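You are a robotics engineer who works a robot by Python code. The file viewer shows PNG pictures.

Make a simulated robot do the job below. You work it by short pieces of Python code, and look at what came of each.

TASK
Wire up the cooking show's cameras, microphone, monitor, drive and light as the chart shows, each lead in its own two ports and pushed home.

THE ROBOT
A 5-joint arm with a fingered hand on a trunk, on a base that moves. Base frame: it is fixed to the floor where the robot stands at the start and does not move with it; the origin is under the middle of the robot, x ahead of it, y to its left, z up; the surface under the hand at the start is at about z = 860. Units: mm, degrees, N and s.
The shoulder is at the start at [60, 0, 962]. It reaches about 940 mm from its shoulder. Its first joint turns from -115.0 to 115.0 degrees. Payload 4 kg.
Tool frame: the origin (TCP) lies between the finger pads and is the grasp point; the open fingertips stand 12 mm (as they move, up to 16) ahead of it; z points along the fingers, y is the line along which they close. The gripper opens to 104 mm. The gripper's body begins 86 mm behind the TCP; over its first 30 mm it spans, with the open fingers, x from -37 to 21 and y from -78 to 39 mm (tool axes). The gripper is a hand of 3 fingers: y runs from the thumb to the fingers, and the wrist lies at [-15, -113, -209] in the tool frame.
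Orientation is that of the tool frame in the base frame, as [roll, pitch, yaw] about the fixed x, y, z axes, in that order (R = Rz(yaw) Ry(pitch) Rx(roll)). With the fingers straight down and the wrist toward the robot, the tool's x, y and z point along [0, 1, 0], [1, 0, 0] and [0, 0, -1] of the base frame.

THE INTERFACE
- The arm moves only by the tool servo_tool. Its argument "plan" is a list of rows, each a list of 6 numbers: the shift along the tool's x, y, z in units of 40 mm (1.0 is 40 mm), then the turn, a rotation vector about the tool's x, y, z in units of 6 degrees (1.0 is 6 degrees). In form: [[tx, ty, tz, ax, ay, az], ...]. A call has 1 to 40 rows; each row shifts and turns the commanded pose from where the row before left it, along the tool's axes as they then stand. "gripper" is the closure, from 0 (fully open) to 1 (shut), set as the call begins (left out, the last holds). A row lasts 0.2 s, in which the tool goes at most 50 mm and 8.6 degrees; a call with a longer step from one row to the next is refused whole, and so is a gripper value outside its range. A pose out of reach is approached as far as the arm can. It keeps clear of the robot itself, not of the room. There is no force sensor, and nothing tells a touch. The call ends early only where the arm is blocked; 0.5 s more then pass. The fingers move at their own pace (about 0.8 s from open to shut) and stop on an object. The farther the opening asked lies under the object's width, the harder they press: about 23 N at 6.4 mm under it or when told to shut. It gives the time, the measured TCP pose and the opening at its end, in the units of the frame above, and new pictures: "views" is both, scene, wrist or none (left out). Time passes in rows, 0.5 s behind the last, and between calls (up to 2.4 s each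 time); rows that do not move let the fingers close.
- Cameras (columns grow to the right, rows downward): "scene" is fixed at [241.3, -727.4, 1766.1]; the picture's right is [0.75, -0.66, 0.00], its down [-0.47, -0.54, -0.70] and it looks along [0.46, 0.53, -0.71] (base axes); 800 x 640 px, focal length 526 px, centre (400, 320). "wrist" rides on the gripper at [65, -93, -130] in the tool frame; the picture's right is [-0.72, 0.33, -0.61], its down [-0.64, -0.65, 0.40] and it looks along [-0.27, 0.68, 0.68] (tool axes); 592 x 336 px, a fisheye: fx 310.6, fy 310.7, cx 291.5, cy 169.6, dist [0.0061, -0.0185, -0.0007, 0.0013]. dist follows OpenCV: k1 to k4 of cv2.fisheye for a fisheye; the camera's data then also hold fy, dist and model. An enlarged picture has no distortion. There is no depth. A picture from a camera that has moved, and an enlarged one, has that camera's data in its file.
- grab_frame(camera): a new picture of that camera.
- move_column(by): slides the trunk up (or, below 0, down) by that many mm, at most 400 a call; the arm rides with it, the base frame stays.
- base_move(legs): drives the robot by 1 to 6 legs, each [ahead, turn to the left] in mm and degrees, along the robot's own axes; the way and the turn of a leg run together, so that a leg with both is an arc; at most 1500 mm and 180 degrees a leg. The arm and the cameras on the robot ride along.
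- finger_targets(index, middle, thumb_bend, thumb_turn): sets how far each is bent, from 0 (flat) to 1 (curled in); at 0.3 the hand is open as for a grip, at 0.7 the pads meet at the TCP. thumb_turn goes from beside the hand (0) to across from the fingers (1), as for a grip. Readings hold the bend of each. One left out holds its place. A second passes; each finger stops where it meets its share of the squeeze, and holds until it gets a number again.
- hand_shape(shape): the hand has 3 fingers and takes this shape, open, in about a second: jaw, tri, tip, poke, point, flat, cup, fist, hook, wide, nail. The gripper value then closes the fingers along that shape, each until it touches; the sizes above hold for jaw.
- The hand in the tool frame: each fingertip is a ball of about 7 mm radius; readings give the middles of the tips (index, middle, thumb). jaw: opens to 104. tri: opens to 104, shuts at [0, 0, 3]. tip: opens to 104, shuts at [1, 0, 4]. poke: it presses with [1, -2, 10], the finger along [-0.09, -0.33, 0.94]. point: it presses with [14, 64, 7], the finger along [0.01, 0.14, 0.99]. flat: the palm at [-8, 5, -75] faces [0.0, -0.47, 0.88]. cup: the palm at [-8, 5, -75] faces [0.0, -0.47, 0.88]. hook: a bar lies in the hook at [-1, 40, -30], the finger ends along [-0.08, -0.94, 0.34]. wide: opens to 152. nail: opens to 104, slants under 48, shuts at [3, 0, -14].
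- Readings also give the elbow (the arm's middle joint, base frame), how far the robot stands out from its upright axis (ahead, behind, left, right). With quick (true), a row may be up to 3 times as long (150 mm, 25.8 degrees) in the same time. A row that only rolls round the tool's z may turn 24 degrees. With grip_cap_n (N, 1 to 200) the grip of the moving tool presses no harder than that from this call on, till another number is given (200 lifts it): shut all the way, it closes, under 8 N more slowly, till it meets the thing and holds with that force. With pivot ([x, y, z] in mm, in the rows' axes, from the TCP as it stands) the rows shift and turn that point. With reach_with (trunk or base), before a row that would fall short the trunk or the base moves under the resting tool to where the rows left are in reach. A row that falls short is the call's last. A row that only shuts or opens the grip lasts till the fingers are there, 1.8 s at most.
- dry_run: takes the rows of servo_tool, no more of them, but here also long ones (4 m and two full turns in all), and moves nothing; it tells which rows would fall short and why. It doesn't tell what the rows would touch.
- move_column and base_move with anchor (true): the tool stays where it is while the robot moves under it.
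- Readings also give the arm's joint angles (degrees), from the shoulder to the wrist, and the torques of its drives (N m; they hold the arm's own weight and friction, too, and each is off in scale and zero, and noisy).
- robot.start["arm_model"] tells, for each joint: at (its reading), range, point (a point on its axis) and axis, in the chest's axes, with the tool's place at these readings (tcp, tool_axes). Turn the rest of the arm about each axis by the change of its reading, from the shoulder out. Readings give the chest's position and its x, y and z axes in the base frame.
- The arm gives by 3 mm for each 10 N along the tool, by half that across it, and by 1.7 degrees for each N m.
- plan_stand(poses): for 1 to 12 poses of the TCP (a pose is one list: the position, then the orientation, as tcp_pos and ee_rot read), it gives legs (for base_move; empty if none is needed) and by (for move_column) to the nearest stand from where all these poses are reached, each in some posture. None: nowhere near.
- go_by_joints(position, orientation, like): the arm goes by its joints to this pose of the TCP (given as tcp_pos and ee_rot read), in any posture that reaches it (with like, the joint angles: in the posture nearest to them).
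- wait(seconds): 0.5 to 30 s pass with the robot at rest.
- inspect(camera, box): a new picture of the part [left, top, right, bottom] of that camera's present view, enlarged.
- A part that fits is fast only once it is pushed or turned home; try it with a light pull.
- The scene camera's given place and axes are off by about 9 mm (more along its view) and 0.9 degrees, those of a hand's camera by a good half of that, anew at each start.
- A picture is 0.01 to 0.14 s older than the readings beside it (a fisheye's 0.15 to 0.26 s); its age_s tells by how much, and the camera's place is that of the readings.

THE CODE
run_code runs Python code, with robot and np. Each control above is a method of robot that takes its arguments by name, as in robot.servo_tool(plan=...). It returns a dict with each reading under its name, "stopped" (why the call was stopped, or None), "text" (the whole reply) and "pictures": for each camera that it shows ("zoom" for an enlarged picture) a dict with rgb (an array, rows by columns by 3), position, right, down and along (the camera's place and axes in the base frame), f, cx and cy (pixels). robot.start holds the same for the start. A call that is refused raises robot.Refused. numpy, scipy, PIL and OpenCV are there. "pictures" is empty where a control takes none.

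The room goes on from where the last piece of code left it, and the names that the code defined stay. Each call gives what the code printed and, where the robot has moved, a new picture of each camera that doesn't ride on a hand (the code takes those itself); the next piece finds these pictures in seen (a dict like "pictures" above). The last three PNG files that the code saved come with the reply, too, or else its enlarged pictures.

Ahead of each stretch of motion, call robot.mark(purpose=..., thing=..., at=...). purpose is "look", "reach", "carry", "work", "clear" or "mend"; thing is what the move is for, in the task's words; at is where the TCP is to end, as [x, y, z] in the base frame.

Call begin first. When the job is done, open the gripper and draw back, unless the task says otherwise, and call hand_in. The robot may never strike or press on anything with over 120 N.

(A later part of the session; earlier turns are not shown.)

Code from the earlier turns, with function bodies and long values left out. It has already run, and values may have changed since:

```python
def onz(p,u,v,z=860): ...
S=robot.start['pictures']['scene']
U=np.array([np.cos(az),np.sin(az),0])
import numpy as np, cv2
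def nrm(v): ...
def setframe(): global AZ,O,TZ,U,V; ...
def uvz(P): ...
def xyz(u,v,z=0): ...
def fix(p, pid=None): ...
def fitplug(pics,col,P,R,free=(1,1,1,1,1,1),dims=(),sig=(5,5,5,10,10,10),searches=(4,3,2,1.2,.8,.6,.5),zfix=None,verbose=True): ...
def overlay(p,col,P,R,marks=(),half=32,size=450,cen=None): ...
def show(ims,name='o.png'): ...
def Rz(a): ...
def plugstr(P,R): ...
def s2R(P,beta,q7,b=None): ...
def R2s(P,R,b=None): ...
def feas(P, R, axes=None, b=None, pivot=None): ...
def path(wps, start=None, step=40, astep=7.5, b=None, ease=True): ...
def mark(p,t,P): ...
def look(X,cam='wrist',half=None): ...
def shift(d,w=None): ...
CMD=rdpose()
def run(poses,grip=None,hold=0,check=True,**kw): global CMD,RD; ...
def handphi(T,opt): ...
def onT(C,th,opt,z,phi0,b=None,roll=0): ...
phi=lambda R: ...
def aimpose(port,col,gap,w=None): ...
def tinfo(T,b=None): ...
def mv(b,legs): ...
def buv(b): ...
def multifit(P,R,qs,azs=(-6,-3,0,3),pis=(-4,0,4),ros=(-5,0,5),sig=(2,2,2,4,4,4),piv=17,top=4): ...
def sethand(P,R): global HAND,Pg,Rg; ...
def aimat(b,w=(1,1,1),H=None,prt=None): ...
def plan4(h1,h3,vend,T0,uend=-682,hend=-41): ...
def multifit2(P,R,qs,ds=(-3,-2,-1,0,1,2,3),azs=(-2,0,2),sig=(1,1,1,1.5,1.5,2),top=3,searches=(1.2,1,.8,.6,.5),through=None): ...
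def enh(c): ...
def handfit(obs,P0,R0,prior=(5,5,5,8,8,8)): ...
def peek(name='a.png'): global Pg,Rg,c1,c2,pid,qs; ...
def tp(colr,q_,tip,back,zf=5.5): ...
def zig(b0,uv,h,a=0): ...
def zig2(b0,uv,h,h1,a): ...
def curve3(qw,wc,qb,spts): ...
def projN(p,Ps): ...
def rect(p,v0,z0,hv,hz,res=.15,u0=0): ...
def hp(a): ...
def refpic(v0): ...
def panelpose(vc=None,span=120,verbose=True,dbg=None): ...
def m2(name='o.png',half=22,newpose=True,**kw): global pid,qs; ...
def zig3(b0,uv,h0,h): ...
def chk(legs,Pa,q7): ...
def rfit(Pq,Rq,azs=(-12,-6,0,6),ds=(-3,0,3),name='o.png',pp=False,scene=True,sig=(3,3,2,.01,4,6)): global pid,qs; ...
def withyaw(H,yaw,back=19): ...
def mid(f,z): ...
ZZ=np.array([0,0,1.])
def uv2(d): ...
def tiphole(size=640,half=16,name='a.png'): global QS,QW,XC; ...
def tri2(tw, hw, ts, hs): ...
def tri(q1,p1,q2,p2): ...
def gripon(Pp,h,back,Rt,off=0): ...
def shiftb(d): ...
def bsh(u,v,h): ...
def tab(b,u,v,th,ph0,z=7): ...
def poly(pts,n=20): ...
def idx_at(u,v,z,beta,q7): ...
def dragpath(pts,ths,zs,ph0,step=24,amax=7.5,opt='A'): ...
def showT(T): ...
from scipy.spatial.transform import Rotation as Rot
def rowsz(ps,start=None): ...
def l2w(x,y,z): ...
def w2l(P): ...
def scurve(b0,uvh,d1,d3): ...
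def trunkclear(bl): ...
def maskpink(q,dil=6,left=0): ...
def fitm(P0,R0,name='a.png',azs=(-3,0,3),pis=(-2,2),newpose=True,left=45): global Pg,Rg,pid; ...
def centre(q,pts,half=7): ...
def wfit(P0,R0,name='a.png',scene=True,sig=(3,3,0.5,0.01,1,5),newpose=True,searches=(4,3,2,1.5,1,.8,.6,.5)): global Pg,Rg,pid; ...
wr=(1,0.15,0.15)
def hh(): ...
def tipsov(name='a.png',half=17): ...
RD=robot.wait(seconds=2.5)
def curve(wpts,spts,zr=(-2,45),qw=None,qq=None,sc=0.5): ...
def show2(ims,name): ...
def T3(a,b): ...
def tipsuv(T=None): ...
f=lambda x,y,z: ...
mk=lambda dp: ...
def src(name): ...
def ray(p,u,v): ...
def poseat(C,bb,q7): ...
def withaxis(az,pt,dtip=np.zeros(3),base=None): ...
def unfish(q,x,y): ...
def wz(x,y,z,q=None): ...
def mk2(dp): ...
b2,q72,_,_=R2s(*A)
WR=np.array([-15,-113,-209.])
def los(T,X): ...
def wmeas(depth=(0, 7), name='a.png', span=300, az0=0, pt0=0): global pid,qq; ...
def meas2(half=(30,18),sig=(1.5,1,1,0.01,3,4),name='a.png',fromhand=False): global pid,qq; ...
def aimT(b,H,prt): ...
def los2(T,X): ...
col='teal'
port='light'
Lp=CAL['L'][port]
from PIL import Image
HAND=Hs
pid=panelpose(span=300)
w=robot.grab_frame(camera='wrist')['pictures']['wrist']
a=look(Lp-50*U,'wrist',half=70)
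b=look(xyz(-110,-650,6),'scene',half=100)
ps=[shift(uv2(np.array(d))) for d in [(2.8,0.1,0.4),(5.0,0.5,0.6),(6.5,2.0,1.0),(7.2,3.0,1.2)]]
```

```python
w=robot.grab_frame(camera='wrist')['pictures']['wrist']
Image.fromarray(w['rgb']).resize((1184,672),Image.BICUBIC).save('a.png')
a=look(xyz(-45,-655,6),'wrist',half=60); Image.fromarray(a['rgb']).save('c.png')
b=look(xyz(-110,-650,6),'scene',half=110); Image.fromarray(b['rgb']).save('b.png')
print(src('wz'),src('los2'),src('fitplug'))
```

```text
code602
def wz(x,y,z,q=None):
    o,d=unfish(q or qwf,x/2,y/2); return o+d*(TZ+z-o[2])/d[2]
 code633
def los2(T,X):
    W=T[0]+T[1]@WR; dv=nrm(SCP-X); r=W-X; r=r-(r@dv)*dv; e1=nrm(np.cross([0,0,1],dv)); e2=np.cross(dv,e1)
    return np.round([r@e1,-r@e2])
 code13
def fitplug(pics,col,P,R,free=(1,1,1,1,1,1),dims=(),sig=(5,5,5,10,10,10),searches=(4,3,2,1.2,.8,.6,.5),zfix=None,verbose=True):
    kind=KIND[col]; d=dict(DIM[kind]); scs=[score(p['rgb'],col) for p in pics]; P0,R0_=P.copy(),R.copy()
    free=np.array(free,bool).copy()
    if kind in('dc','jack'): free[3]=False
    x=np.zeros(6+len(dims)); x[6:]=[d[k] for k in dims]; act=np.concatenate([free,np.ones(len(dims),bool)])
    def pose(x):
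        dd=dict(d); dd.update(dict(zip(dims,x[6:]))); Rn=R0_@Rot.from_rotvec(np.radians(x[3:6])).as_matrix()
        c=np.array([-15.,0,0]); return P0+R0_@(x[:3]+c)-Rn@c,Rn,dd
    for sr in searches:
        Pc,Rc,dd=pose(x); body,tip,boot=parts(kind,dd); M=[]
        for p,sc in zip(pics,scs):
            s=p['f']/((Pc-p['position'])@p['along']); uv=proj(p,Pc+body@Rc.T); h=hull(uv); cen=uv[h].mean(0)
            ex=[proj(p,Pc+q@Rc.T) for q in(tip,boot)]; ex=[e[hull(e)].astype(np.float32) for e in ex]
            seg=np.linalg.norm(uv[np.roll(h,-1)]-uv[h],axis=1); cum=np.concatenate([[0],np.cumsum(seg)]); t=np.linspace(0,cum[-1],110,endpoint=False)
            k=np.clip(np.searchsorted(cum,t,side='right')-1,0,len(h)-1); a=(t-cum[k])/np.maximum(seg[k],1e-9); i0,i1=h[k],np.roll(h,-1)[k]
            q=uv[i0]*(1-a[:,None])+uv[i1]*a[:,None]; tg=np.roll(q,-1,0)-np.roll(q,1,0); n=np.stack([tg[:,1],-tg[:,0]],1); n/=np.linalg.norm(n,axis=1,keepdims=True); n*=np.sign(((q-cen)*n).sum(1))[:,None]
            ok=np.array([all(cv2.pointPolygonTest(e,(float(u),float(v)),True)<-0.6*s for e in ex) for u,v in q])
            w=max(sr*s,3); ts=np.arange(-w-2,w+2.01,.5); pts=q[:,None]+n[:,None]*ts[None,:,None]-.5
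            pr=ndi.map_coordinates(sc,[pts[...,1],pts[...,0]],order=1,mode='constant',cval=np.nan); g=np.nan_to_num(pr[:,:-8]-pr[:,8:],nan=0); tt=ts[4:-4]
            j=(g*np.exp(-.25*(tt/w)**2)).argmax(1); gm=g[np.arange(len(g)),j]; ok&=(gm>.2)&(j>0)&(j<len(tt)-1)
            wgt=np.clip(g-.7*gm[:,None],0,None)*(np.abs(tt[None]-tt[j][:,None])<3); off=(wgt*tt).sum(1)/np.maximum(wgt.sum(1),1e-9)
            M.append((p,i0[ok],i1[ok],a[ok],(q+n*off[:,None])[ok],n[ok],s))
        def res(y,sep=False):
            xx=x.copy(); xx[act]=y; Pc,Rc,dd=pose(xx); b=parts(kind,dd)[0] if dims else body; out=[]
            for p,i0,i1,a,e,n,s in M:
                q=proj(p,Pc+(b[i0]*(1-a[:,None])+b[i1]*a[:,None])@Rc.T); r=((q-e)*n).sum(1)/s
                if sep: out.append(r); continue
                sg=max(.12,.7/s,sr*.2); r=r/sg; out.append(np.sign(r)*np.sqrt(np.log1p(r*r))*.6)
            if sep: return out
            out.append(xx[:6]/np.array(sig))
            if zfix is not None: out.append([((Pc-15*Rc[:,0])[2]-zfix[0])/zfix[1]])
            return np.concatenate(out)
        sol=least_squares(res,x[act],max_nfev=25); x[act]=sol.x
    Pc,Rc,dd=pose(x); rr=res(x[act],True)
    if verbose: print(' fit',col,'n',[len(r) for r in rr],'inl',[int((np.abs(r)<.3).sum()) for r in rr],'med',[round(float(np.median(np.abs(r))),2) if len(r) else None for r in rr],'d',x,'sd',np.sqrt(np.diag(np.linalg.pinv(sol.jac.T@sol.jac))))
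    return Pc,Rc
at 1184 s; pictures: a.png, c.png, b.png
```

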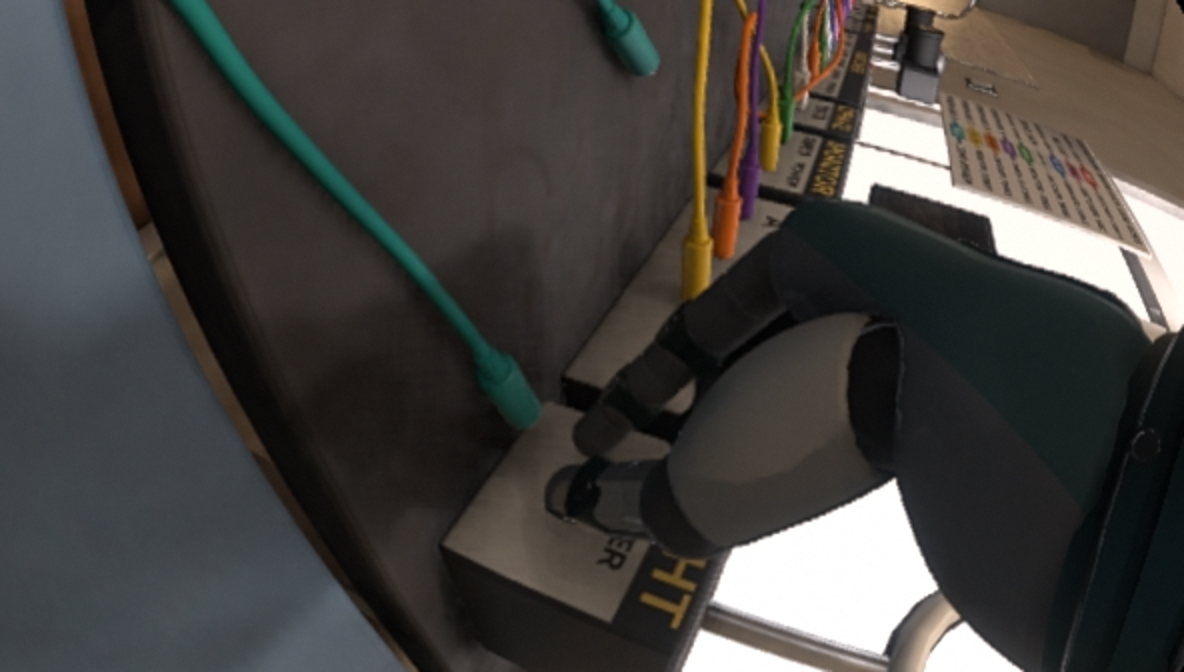

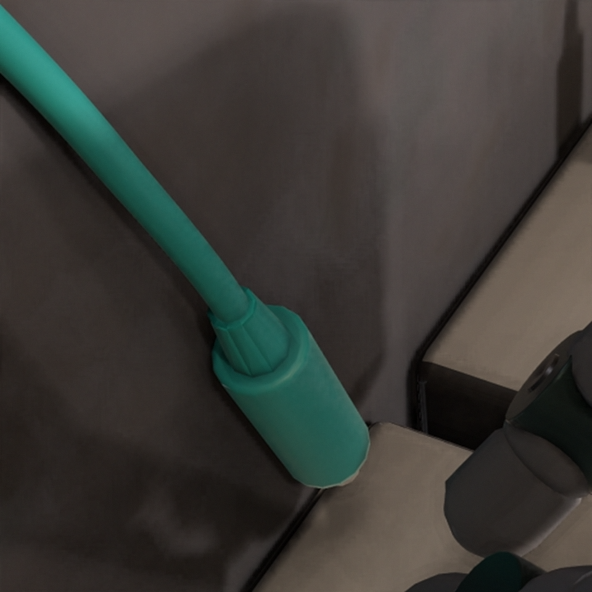

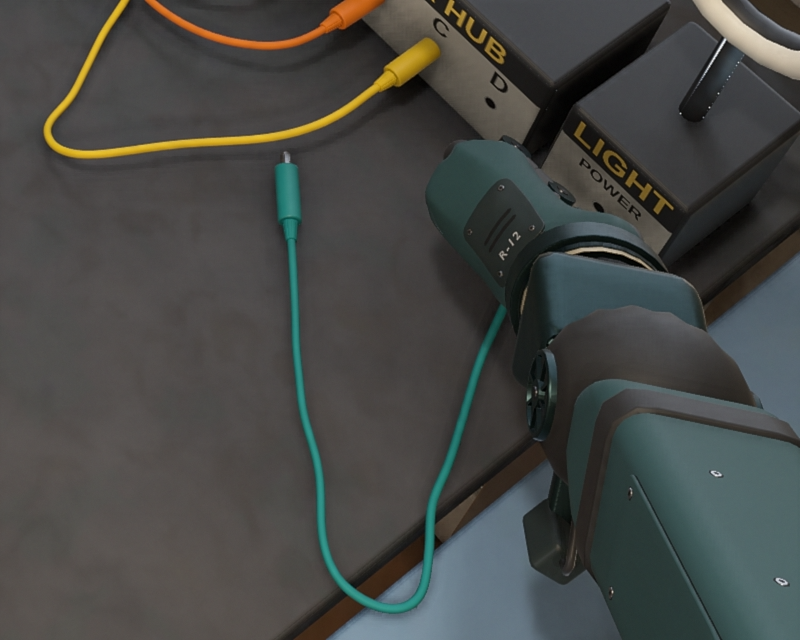

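```python
q=fix(a,pid)
A=onz(q,(335,452),TZ+6) if False else None
print(src('onz'))
```

```text
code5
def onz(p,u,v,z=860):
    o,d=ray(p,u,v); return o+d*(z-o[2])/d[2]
at 1184 s; pictures: none, as the robot has not moved
```

```python
A=onz(q,333,452,TZ+6); B=onz(q,260,352,TZ+6); print(uvz(A),uvz(B))
d=nrm(A-B); az=np.degrees(np.arctan2(d[1],d[0]))-AZ; print(az)
PT1,RT1=fitplug([q],col,B+29.6*d,Rz(AZ+az),sig=(4,4,0.3,0.01,.7,8),searches=(4,3,2,1.5,1,.8,.6,.5),zfix=(TZ+5.9,.1))[:2]
print(plugstr(PT1,RT1))
qb=fix(b); A=onz(qb,286,165,TZ+6); B=onz(qb,290,220,TZ+6); d=nrm(A-B); az=np.degrees(np.arctan2(d[1],d[0]))-AZ
q2=fix(look(A-12*d,'scene',half=12))
PT2,RT2=fitplug([q2],col,A,Rz(AZ+az),sig=(4,4,0.1,0.01,.5,8),searches=(4,3,2,1.5,1,.8,.6,.5))[:2]
print(plugstr(PT2,RT2))
show([overlay(q,col,PT1,RT1,half=28,size=520),overlay(q2,col,PT2,RT2,half=28,size=520)],'a.png')
for x,y in [(293,260),(298,380),(318,470),(323,550),(350,595),(400,610),(425,580),(435,500),(460,420),(480,360),(500,310)]: print(uvz(onz(qb,x,y,TZ+2.2)).round(0),end=' ')
```

```text
[ -12.19 -652.32    6.  ] [ -41.98 -664.29    6.  ]
21.89426963172698
 fit teal n [88] inl [88] med [0.06] d [-0.11  0.08 -0.15  0.    0.94 -0.37] sd [0.21 0.06 0.09 0.25 0.19]
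uvz [ -14.61 -653.31    5.6 ] az 21.5 pitch -0.9 roll -0.0
 fit teal n [89] inl [89] med [0.09] d [-2.05  0.03 -0.01  0.    0.25 -0.38] sd [0.1  0.04 0.1  0.46 0.22]
uvz [ -99.55 -558.49    5.93] az 49.8 pitch -0.2 roll -0.0
[-130. -596.    2.] [-171. -642.    2.] [-193. -678.    2.] [-216. -705.    2.] [-219. -726.    2.] [-206. -743.    2.] [-187. -740.    2.] [-158. -718.    2.] [-121. -698.    2.] [ -91. -684.    2.] [ -64. -672.    2.]
at 1184 s; pictures: a.png
```

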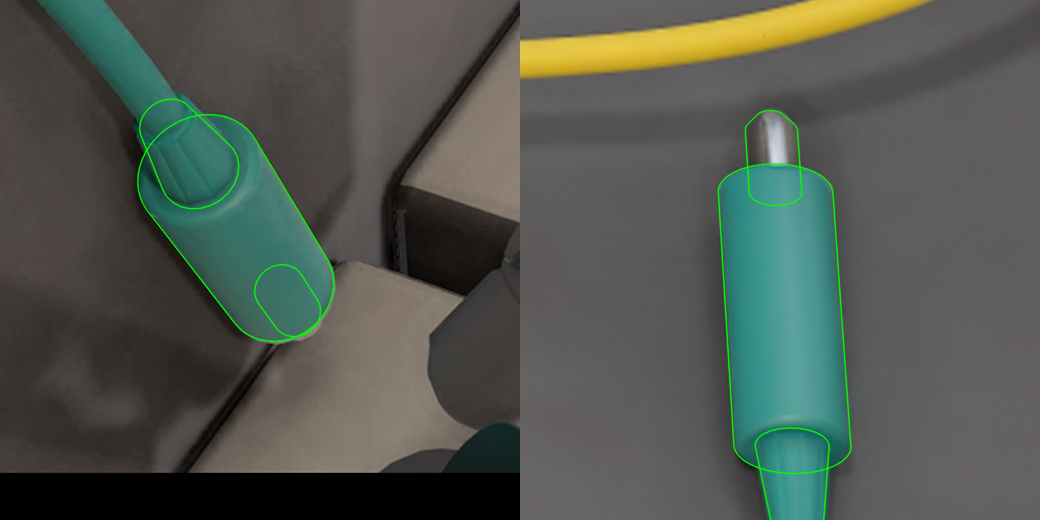

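```python
ps=[]; p_=0.
for u,v,z in [(-22,-661.5,31),(-22,-659.5,22),(-22,-659,14),(-22,-659.5,9.5),(-21.7,-663,8.5),(-21.4,-667.5,8.5),(-21.1,-671.5,8.5),(-21,-674,8.5)]:
    for _ in range(2):
        T=onT(xyz(u,v,0),51,'A',z,p_); p_=handphi(T,'A')
    ps.append(T)
print(p_,uvz(ps[-1][0]),R2s(*ps[-1]),rowsz(ps))
mark('mend','teal lead, fallen plug',ps[-1][0])
run(ps,grip=.80)
print(tipsuv())
pid=panelpose(span=300)
a=look(xyz(-35,-668,6),'wrist',half=60); Image.fromarray(a['rgb']).save('c.png')
b=look(xyz(-30,-660,6),'scene',half=30); Image.fromarray(b['rgb']).save('b.png')
```

```text
-1.0968324533888563 [ -24.96 -673.42    9.79] (np.float64(59.82745138188993), np.float64(-64.02164219071591), np.float64(2.303771109823238e-05), np.float64(34.48456918538134)) (array([7.9, 0.1, 0. , 0. , 0.2, 0.3, 0.2, 0.1]), array([6.5, 9.2, 8. , 4.5, 3.6, 4.5, 4. , 2.5]))
t 1185.9 tcp uvz [ -23.82 -674.21   10.34] err [ 1.14 -0.79  0.55] [-0.05 -0.2   0.08] late [-0.15 -1.56 -0.6 ] w 18.5 
[array([ -20.6, -655.9,    8.8]), array([ -21.7, -690.7,    9.2])]
 panel pose 381 21 patches, dp [-0.84 -0.17  0.82] [-0.08 -0.03  0.  ] rms 0.15 | ports: pose 381 0 ports, dp [0. 0. 0. 0. 0. 0.] max res 0.0
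at 1186 s; pictures: scene, c.png, b.png
```

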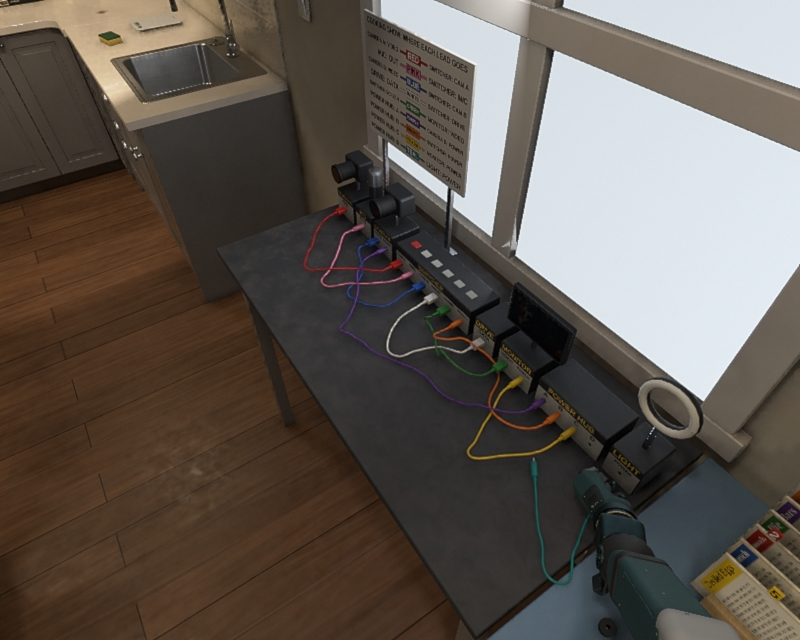

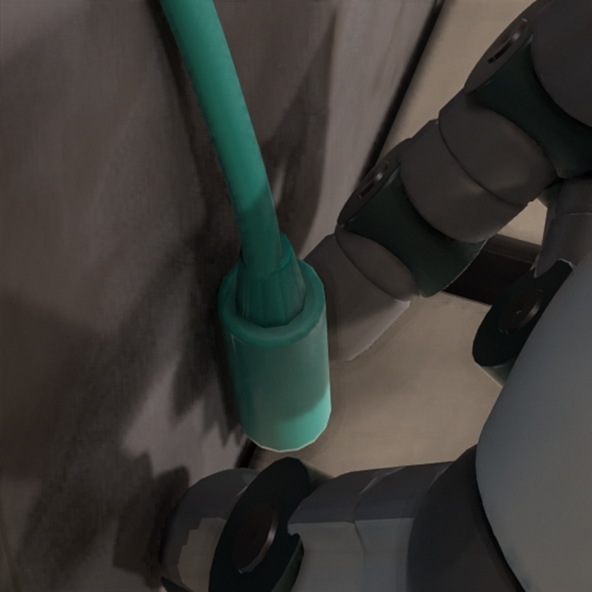

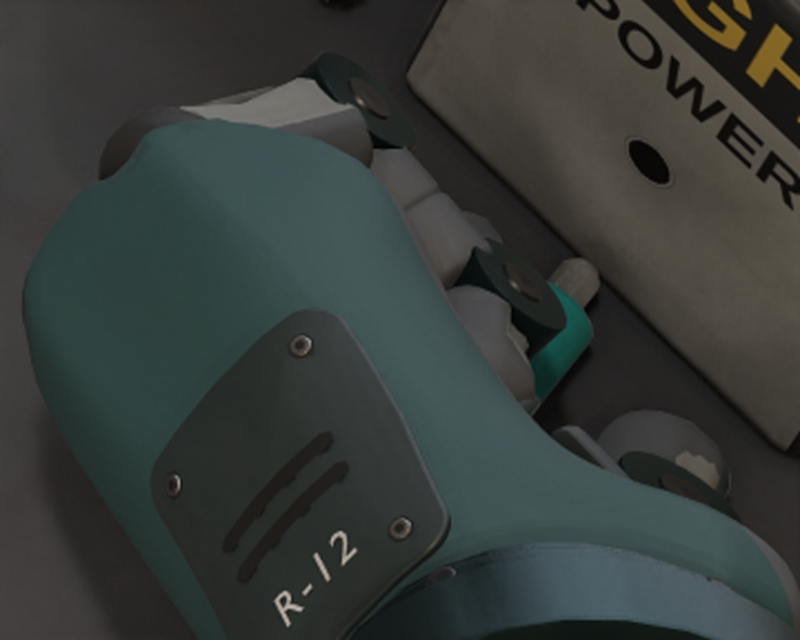

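```python
wfit(xyz(-13,-666,5.8),Rz(AZ+8),sig=(3,3,0.3,0.01,1,8),newpose=False)
```

```text
fit teal n [90, 2] inl [89, 2] med [0.04, 0.25] d [ 2.59 -2.52 -0.21  0.    0.08  3.42] sd [0.59 0.3  0.13 0.2  0.35]
uvz [ -10.23 -667.25    5.56] az 11.4 pitch -0.1 roll 0.0  in hand: lean 51.3 yaw 12.4 [-4.6  7.4 14.6]
 tips (back, y, above axis) [[9.2, 9.4, 3.4], [17.2, -25.4, 3.8]]
 tips apart 34.8 [-0.05, -16.58, 1.41, -4.46, 0.06, -0.58, -0.1]
at 1186 s; pictures: a.png
```

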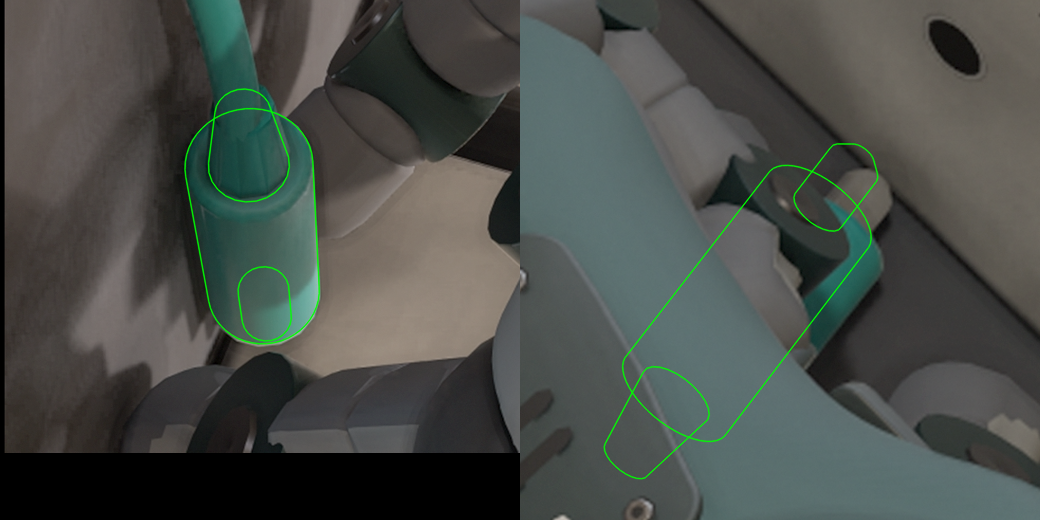

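```python
wfit(xyz(-12.3,-670,6.2),Rz(AZ+10),sig=(2,2,1,0.01,1,5),newpose=False,searches=(2,1.5,1,.8,.6,.5))
```

```text
fit teal n [68, 20] inl [57, 19] med [0.12, 0.09] d [-0.05 -0.04  0.21  0.   -0.46 -1.16] sd [0.19 0.08 0.06 0.25 0.35]
uvz [ -12.3  -670.35    6.53] az 8.8 pitch 0.5 roll 0.0  in hand: lean 50.8 yaw 9.9 [-4.1  4.3 12.5]
 tips (back, y, above axis) [[7.2, 12.5, 2.6], [13.6, -22.3, 3.0]]
 tips apart 34.8 [-0.05, -16.58, 1.41, -4.46, 0.06, -0.58, -0.1]
at 1186 s; pictures: a.png
```

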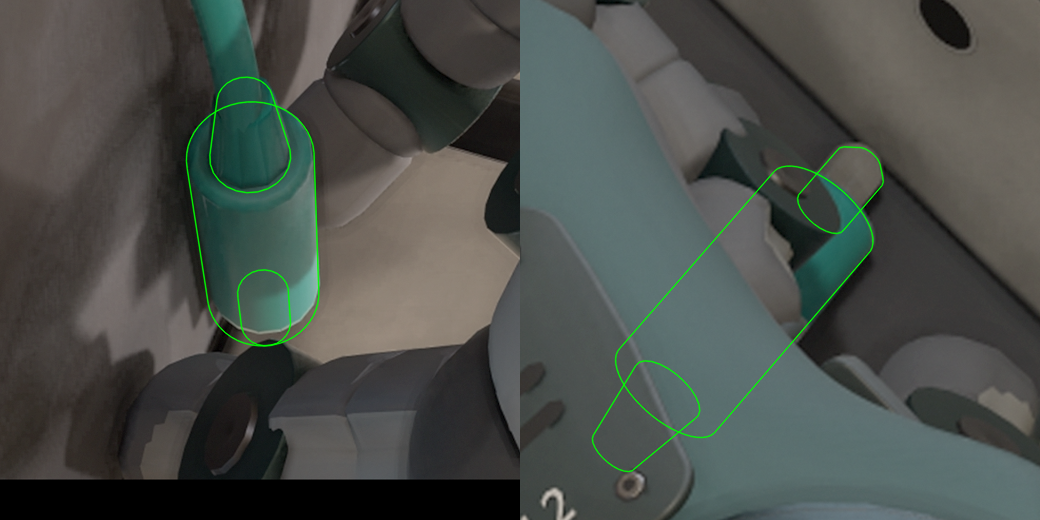

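```python
ps=[]
for u,v,z in [(-21,-678,8.5),(-21,-681.5,8.5),(-25.5,-682,8.5),(-29.5,-682,8.0),(-30,-682,6.8)]:
    for _ in range(2):
        T=onT(xyz(u,v,0),51,'A',z,p_); p_=handphi(T,'A')
    ps.append(T)
print(p_,uvz(ps[-1][0]))
mark('reach','teal lead, plug for the light',ps[-1][0])
run(ps)
run([],grip=.935,hold=3,grip_cap_n=8)
print(tipsuv())
pid=panelpose(span=300)
wfit(xyz(-11.5,-681,5.8),Rz(AZ+4),sig=(3,3,0.5,0.01,1,6),newpose=False); print('hh',hh())
```

```text
-1.0800663904080636 [ -33.96 -681.43    8.09]
t 1187.3 tcp uvz [ -34.15 -682.05    9.51] err [-0.19 -0.63  1.42] [ 0.14 -0.11  0.01] late [-0.12 -0.26 -1.43] w 18.6 
t 1188.4 tcp uvz [ -33.99 -680.17   10.3 ] err [-0.03  1.25  2.21] [ 0.29 -0.09  0.07] late [-1.21  1.23 -0.64] w 7.9 
[array([ -30.5, -669.5,    8.4]), array([ -30.6, -691.3,    8.9])]
 panel pose 382 6 patches, dp [ 0.59 -2.13  0.43] [-0.09 -0.01 -0.01] rms 0.23 | ports: pose 382 1 ports, dp [ 1.49 -1.91  1.71  0.05 -0.01 -0.06] max res 0.2
 fit teal n [47, 33] inl [46, 32] med [0.11, 0.06] d [-0.61  0.31  0.38  0.    0.3   2.95] sd [0.14 0.07 0.08 0.3  0.31]
uvz [ -12.2  -679.96    6.1 ] az 7.0 pitch -0.3 roll 0.0  in hand: lean 51.4 yaw 8.0 [-9.7  2.7 19.4]
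 tips (back, y, above axis) [[17.7, 9.2, 2.0], [20.4, -12.6, 2.5]]
 tips apart 21.8 [0.02, -14.12, 1.24, -2.58, 0.08, -0.01, -0.04]
hh 1.8475370771825457
at 1188 s; pictures: scene, a.png
```

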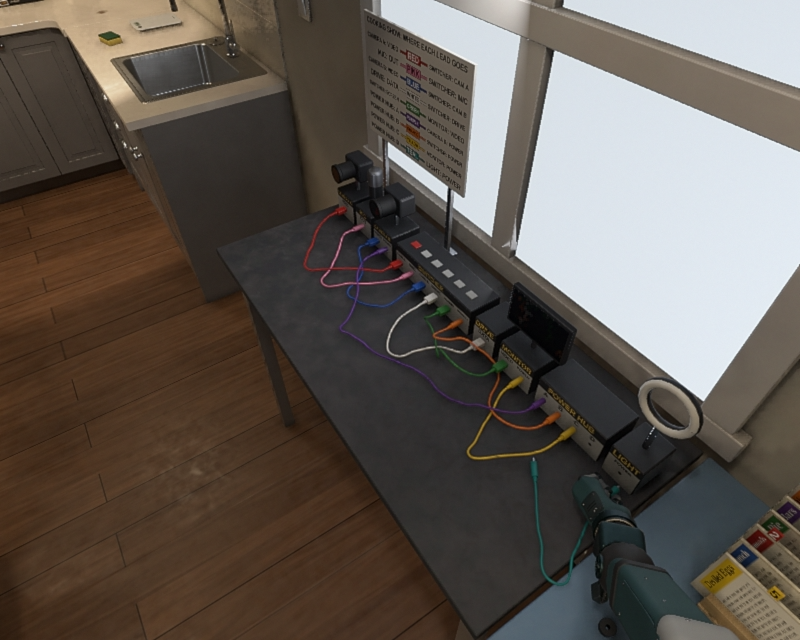

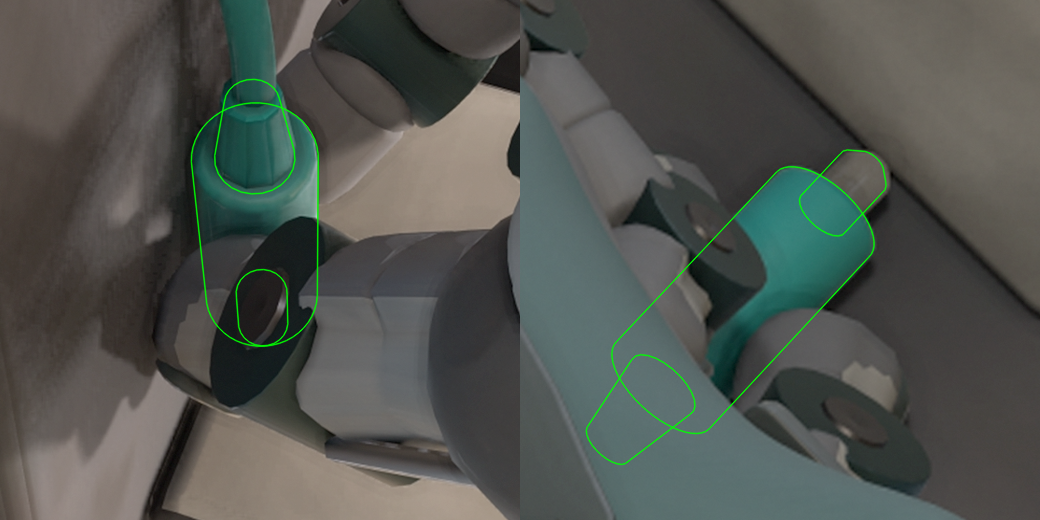

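```python
def predict(dp_=2.3,dn=0.3):
    global HAND
    c=np.array([0.7,0,3.4]); Ry_=Rot.from_rotvec(np.radians([0,-dp_,0])).as_matrix()
    d=HAND[1][:,0]; 
    if np.arctan2((Ry_@d)[2],-(Ry_@d)[0])>np.arctan2(d[2],-d[0]): Ry_=Ry_.T
    n=nrm(np.cross(d,[0,1,0])); n=n*np.sign(n[0])
    HAND=(c+Ry_@(HAND[0]-c)+dn*n,Ry_@HAND[1])
H0=HAND; predict()
TA=aimpose(port,col,2.6,wr); TA=feas(TA[0]+uv2(np.array([0.3,0,-0.5])),TA[1],axes=[U],pivot=HAND[0])
print(uvz(TA[0]),R2s(*TA),los2(TA,Lp),'cam',uvz(TA[0]+TA[1]@np.array([65,-93,-130.])))
b0,q0=R2s(*CMD)[:2]; b1,q1=R2s(*TA)[:2]
def between(T0_,T1_,t,dP=np.zeros(3),pv=None):
    pv=HAND[0] if pv is None else pv
    C=(1-t)*(T0_[0]+T0_[1]@pv)+t*(T1_[0]+T1_[1]@pv)+dP
    s0,s1=R2s(*T0_)[:2],R2s(*T1_)[:2]; bb,qq_=(1-t)*s0[0]+t*s1[0],(1-t)*s0[1]+t*s1[1]
    P=C.copy()
    for _ in range(6): R=s2R(P,bb,qq_); P=C-R@pv
    return P,R
ps=[between(CMD,TA,.05,3.0*ZZ-0.7*U),between(CMD,TA,.3,4*ZZ-2*U),between(CMD,TA,.65,2.5*ZZ-2.2*U),between(CMD,TA,.92,0.5*ZZ-1.3*U),TA]
print(rowsz(ps),[uvz(T[0]+T[1]@(HAND[0]+9*HAND[1][:,0])).round(1) for T in ps])
mark('carry','teal lead, plug to the light',TA[0])
run(ps)
meas2(fromhand=True,sig=(2,1.5,1.5,0.01,4,4))
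```

```text
aim uvz [ -11.58 -667.55   31.34] az 0.7 pitch -0.2 roll 13.4 533
[ -32.48 -668.73   35.74] (np.float64(67.02714595016161), np.float64(-50.57191712283395), np.float64(-2.751606878420948e-05), np.float64(34.568748562284355)) [ 69. 110.] cam [-183.78 -749.61   54.2 ]
(array([0.7, 3.8, 5.3, 4.1, 1.2]), array([4.5, 8.6, 9.3, 6.6, 2.5])) [array([  -4.4, -677.5,    8.5]), array([  -5.3, -674.9,   16.2]), array([  -5. , -671.2,   24. ]), array([  -3.7, -668.3,   29.2]), array([  -2.3, -667.4,   30.8])]
t 1189.9 tcp uvz [ -33.26 -669.72   35.07] err [-0.78 -0.98 -0.67] [0.06 0.25 0.01] late [ 1.24  0.22 -0.66] w 6.7 
 panel pose 383 38 patches, dp [-0.5  -0.08  1.64] [-0.13 -0.06  0.06] rms 0.15 | ports: pose 383 1 ports, dp [ 0.01  0.09  0.77  0.01 -0.01  0.  ] max res 0.1
 fit teal n [36, 29] inl [31, 25] med [0.07, 0.07] d [-0.04 -0.36 -0.05  0.   -0.08 -0.17] sd [0.17 0.07 0.13 0.49 0.38]
uvz [ -12.61 -668.98   31.62] az 0.6 pitch -0.4 roll 13.3  in hand: lean 49.1 yaw 7.8 [-10.1   2.3  19.2]
 tips (back, y, above axis) [[17.8, 8.4, 1.4], [20.3, -14.9, 3.4]]
TIP [-3.63 -1.44  0.26] hh 2.20 [-0.39, -15.91, 1.25, -4.32, 0.08, -0.75, -0.13]
at 1190 s; pictures: scene, a.png
```

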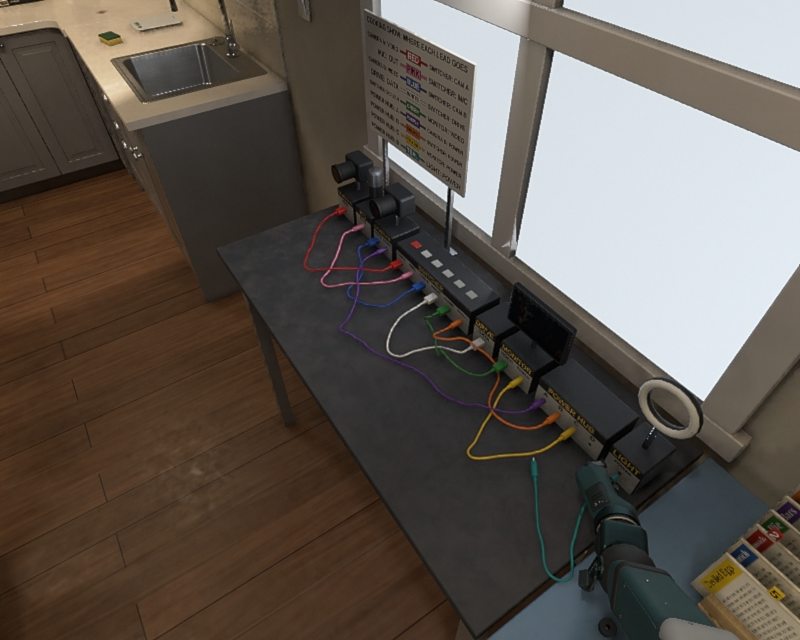

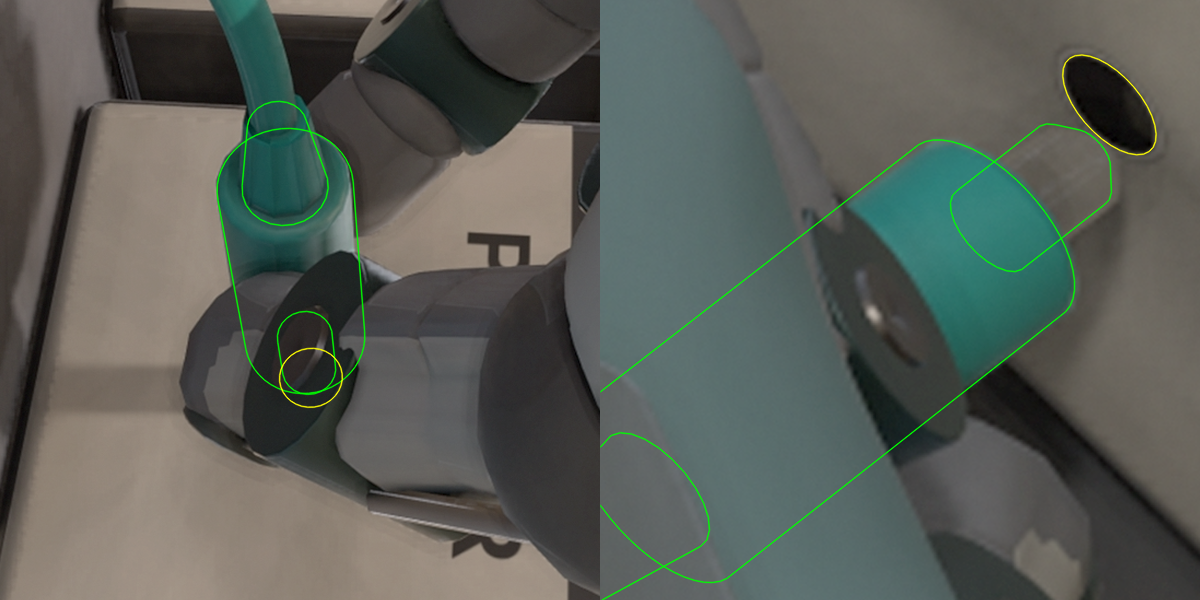

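```python
ps=[shift(uv2(np.array(d))) for d in [(2.6,0.7,0.0)]]
mark('work','teal lead, plug into the light',ps[-1][0]+5*U)
run(ps)
meas2(fromhand=True,sig=(2,1.5,1.5,0.01,3,3))
```

```text
t 1190.6 tcp uvz [ -30.16 -666.14   36.25] err [-0.28  1.87  0.5 ] [ 0.29  0.05 -0.02] late [0.9  0.45 0.11] w 8.6 
 panel pose 384 23 patches, dp [ 0.61 -2.52  0.25] [-0.07 -0.01  0.02] rms 0.18 | ports: pose 384 1 ports, dp [ 1.28 -2.14 -0.51 -0.01  0.   -0.05] max res 0.2
 fit teal n [8, 0] inl [7, 0] med [0.04, None] d [-0.05  0.34  0.72  0.   -1.9   0.89] sd [2.   1.36 0.65 2.01 2.81]
uvz [  -8.44 -667.59   32.78] az 1.0 pitch 1.8 roll 13.3  in hand: lean 47.1 yaw 8.7 [-10.9   2.9  18.3]
 tips (back, y, above axis) [[16.9, 7.6, 1.6], [20.1, -12.9, 1.8]]
TIP [ 0.53 -0.    1.77] hh 1.62 [-0.17, -16.08, 1.43, -4.09, 0.06, -0.7, -0.09]
at 1191 s; pictures: scene, a.png
```

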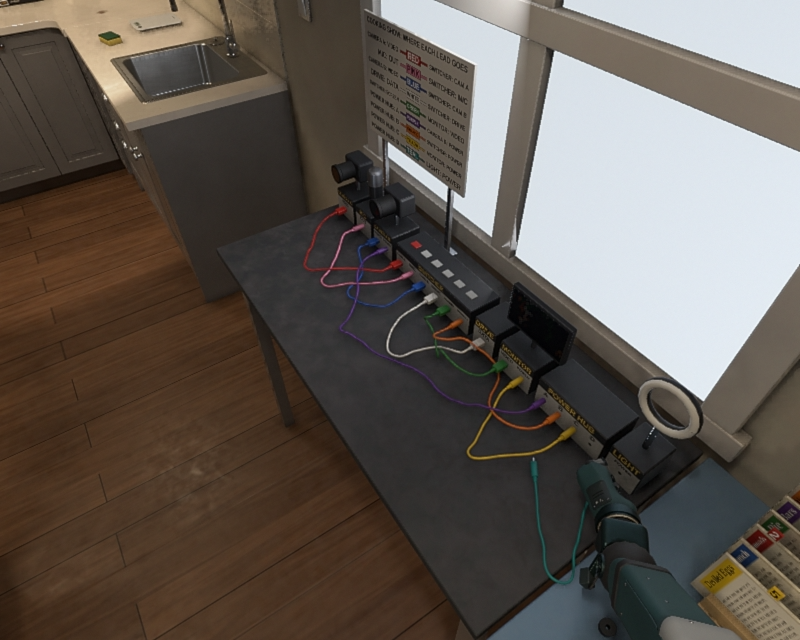

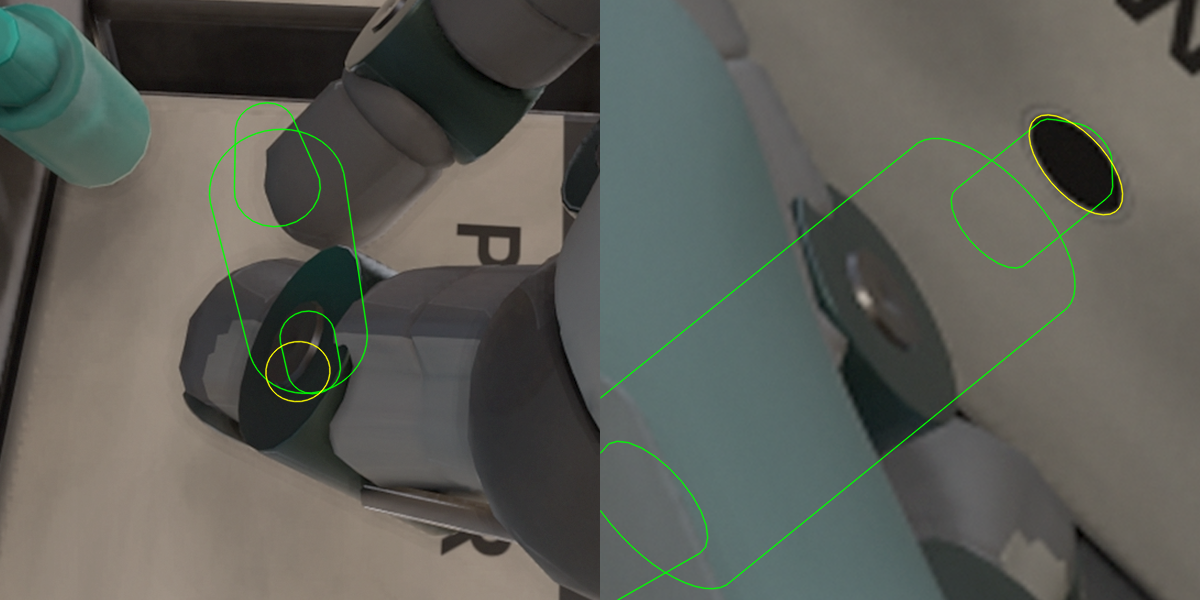

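```python
w=robot.grab_frame(camera='wrist')['pictures']['wrist']
Image.fromarray(w['rgb']).resize((1184,672),Image.BICUBIC).save('a.png')
a=look(xyz(-45,-660,10),'wrist',half=60); Image.fromarray(a['rgb']).save('c.png')
b=look(xyz(-110,-670,6),'scene',half=110); Image.fromarray(b['rgb']).save('b.png')
print(RD['text'])
```

```text
time: 1190.6
tcp_pos: [802.0, -654.6, 896.3]
ee_rot: [160.9, 45.2, 150.1]
gripper_width: 8.6
shape: tip
bend: [0.68, 0.95, 0.67, 1.0]
fingertips: [[0.4, 10.5, 3.8], [-9.0, -2.7, -50.6], [0.3, -10.0, 3.6]]
joint angles: [19.6, 48.7, 0.0, 92.2, 0.0, -27.8, -50.6]
joint torques: [-0.17, -16.08, 1.43, -4.09, 0.06, -0.7, -0.09]
elbow: [417.6, -900.0, 1272.7]
joints allow a turn about the tool's z of: [0.0, 0.0]
trunk travel left (down, up): [-589.0, 401.0]
robot x, y, heading: [151.2, -1107.5, 54.1]
stands out: [775.0, 286.0, 326.0, 326.0]
chest position: [151.0, -1106.9, 1075.4]
chest axes: [[0.5869, 0.8097, 0.0], [-0.8097, 0.5869, 0.0], [0.0, 0.0, 1.0]]
at 1191 s; pictures: a.png, c.png, b.png
```

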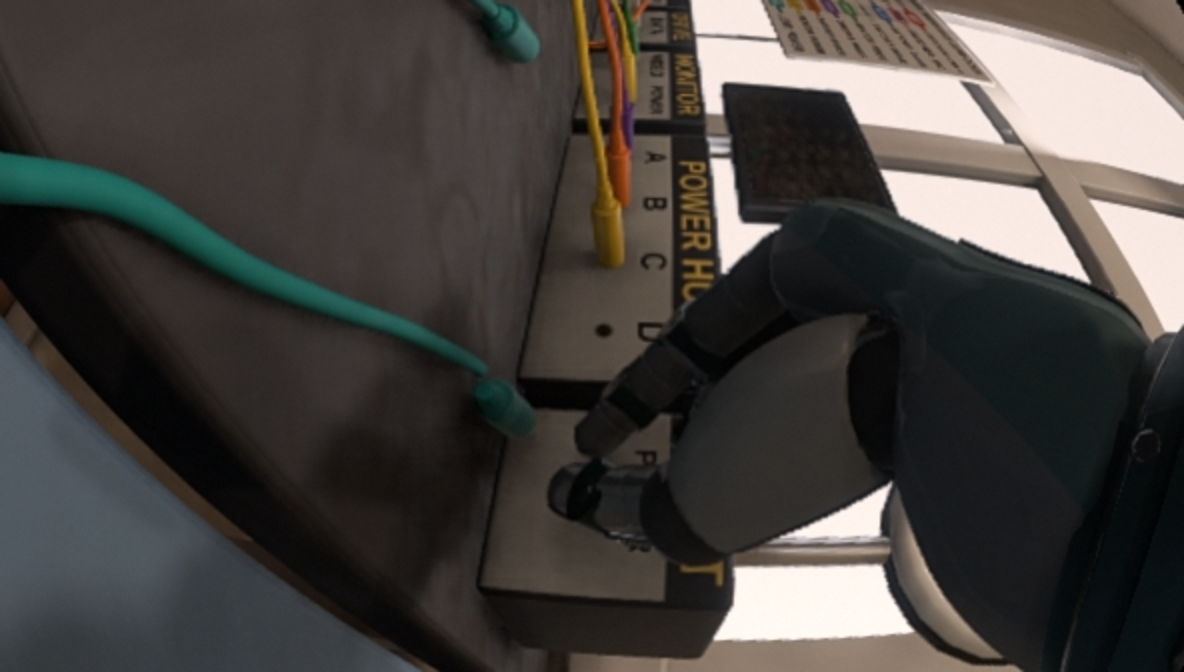

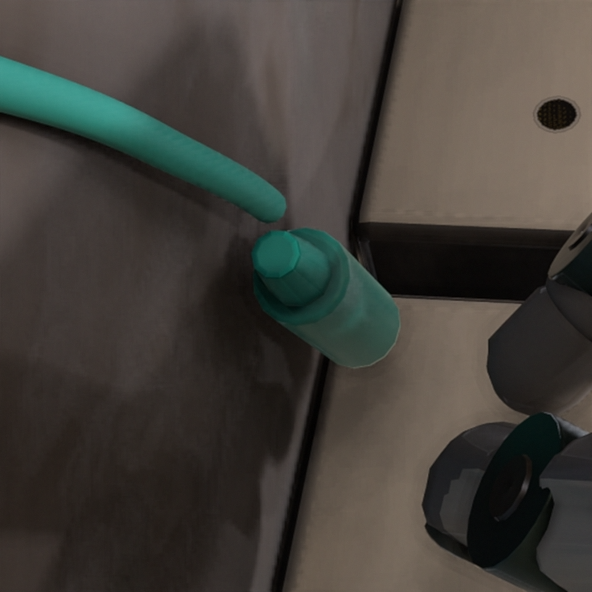

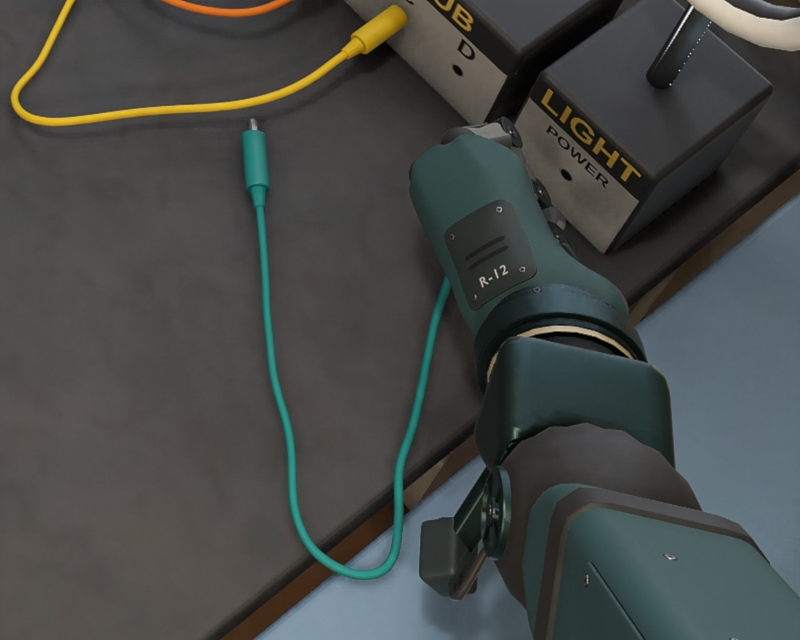

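```python
import datetime; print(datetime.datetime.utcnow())
qb=fix(b)
for x,y in [(260,210),(268,330),(288,430),(295,510),(320,558),(360,576),(392,555),(398,480),(415,400),(440,300)]: print(uvz(onz(qb,x,y,TZ+2.2)).round(0),end=' ')
print()
sf=fix(S)
for z in (0,-50,-100): print(z,uvz(onz(sf,697,585,TZ+z)).round(0),uvz(onz(sf,735,530,TZ+z)).round(0))
for uv_ in [(-185,-695),(-250,-620)]:
    p_=9.
    for _ in range(3): T=onT(xyz(*uv_,0),51,'A',8.2,p_); p_=handphi(T,'A')
    print(uv_,p_,np.round(R2s(*T),1),'cam',uvz(T[0]+T[1]@np.array([65,-93,-130.])).round(0),'wrist',uvz(T[0]+T[1]@WR).round(0))
b2=look(xyz(-250,-850,-50),'scene',half=160); Image.fromarray(b2['rgb']).save('b.png')
```

```text
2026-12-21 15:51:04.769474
[-124. -589.    2.] [-164. -637.    2.] [-189. -677.    2.] [-212. -704.    2.] [-217. -725.    2.] [-208. -740.    2.] [-190. -742.    2.] [-164. -721.    2.] [-130. -699.    2.] [ -84. -672.    2.] 
0 [ -30. -861.    0.] [ 101. -843.    0.]
-50 [  -0. -862.  -50.] [ 138. -843.  -50.]
-100 [  30. -864. -100.] [ 176. -844. -100.]
(-185, -695) 8.014201599099465 [ 59.8 -64.    0.   43.6] cam [-317. -807.   41.] wrist [-325. -828.  153.]
(-250, -620) 16.873434969099407 [ 59.8 -64.    0.   52.5] cam [-363. -751.   41.] wrist [-368. -773.  153.]
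Traceback (most recent call last):
  File "code664", line 11, in <module>
    b2=look(xyz(-250,-850,-50),'scene',half=160); Image.fromarray(b2['rgb']).save('b.png')
                                                                  ~~^^^^^^^
TypeError: 'NoneType' object is not subscriptable
at 1191 s; pictures: none, as the robot has not moved
```

```python
def onTs(u,v,z,lean=51):
    p_=5.
    for _ in range(3): T=onT(xyz(u,v,0),lean,'A',z,p_); p_=handphi(T,'A')
    return T
w1=onTs(-110,-682,34); w2=onTs(-178,-696,24); w3=onTs(-184,-696,9)
ps=path([w1,w2,w3],step=30)
ps+=[onTs(u,v,8.1) for u,v in [(-190,-690),(-200,-681),(-211,-671),(-221,-660),(-230,-648),(-237,-636),(-241,-628)]]
print(rowsz(ps))
mark('mend','teal lead, loop back onto the table',ps[-1][0])
run(ps)
b=look(xyz(-140,-630,6),'scene',half=130); Image.fromarray(b['rgb']).save('b.png')
```

```text
(array([2.9, 5.9, 5.8, 3.3, 1.6, 1.5, 0.2, 0.8, 1.3, 1.4, 1.4, 1.3, 1.1, 0.7]), array([14.7, 29.4, 29.4, 29.4, 29.4, 27.5,  8.8,  8.5, 13.4, 14.8, 14.8, 14.9, 13.8,  8.9]))
t 1194.0 tcp uvz [-247.12 -629.88    9.73] err [-2.16 -1.28  0.35] [ 0.1  -0.04  0.13] late [-1.16 -0.52 -1.  ] w 5.7
at 1194 s; pictures: scene, b.png
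```

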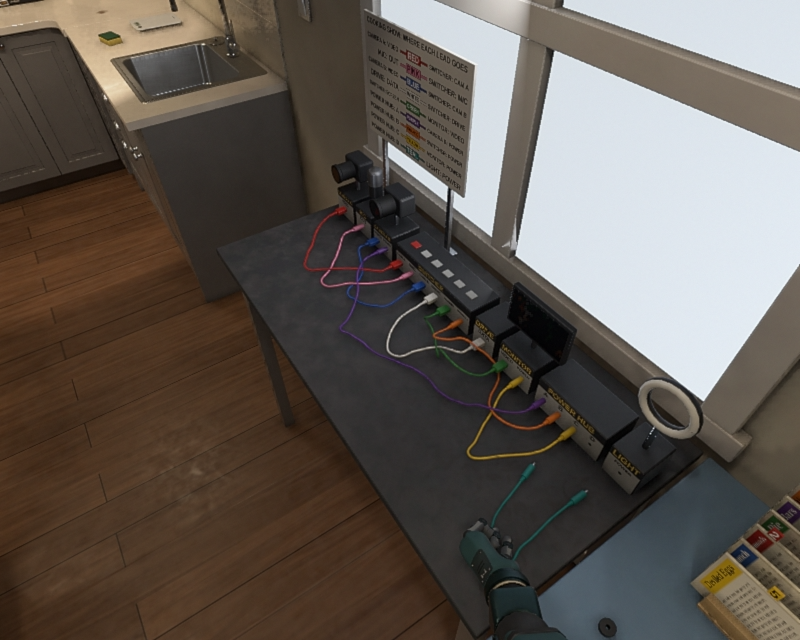

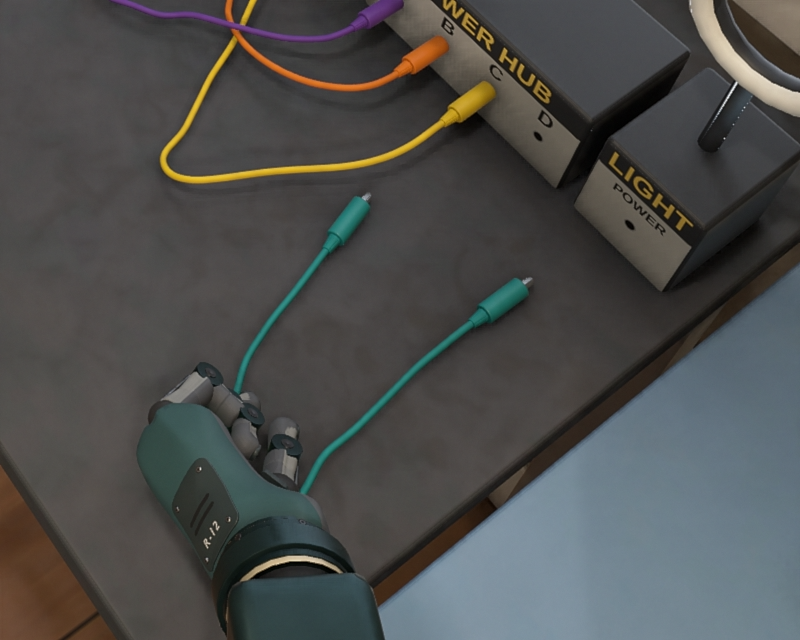

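```python
qb=fix(b)
def fit1(qb,xa,ya,xb,yb):
    A=onz(qb,xa,ya,TZ+6); B=onz(qb,xb,yb,TZ+6); d=nrm(A-B); az=np.degrees(np.arctan2(d[1],d[0]))-AZ
    q2=fix(look(A-12*d,'scene',half=12))
    P,R=fitplug([q2],col,A,Rz(AZ+az),sig=(4,4,0.1,0.01,.5,8),searches=(4,3,2,1.5,1,.8,.6,.5))[:2]; print(plugstr(P,R))
    return P,R,overlay(q2,col,P,R,half=28,size=400)
PT1,RT1,o1=fit1(qb,522,286,484,312); PT2,RT2,o2=fit1(qb,362,202,335,237); show([o1,o2],'a.png')
for P,R in((PT1,RT1),(PT2,RT2)):
    c=uvz(P-18.5*R[:,0]); print(c,handphi(onTs(c[0],c[1],7),'A'))
```

```text
fit teal n [88] inl [88] med [0.05] d [-1.25 -0.6  -0.01  0.    0.29  1.82] sd [0.1  0.03 0.1  0.46 0.19]
uvz [ -67.22 -653.78    5.92] az -0.3 pitch -0.3 roll 0.0
 fit teal n [88] inl [88] med [0.06] d [-1.23 -0.59 -0.01  0.    0.27  0.16] sd [0.11 0.03 0.1  0.46 0.2 ]
uvz [-107.03 -563.17    5.92] az 15.2 pitch -0.3 roll 0.0
[ -85.72 -653.67    6.01] 3.698400448851089
[-124.88 -568.02    6.01] 10.36054362001002
at 1194 s; pictures: a.png
```

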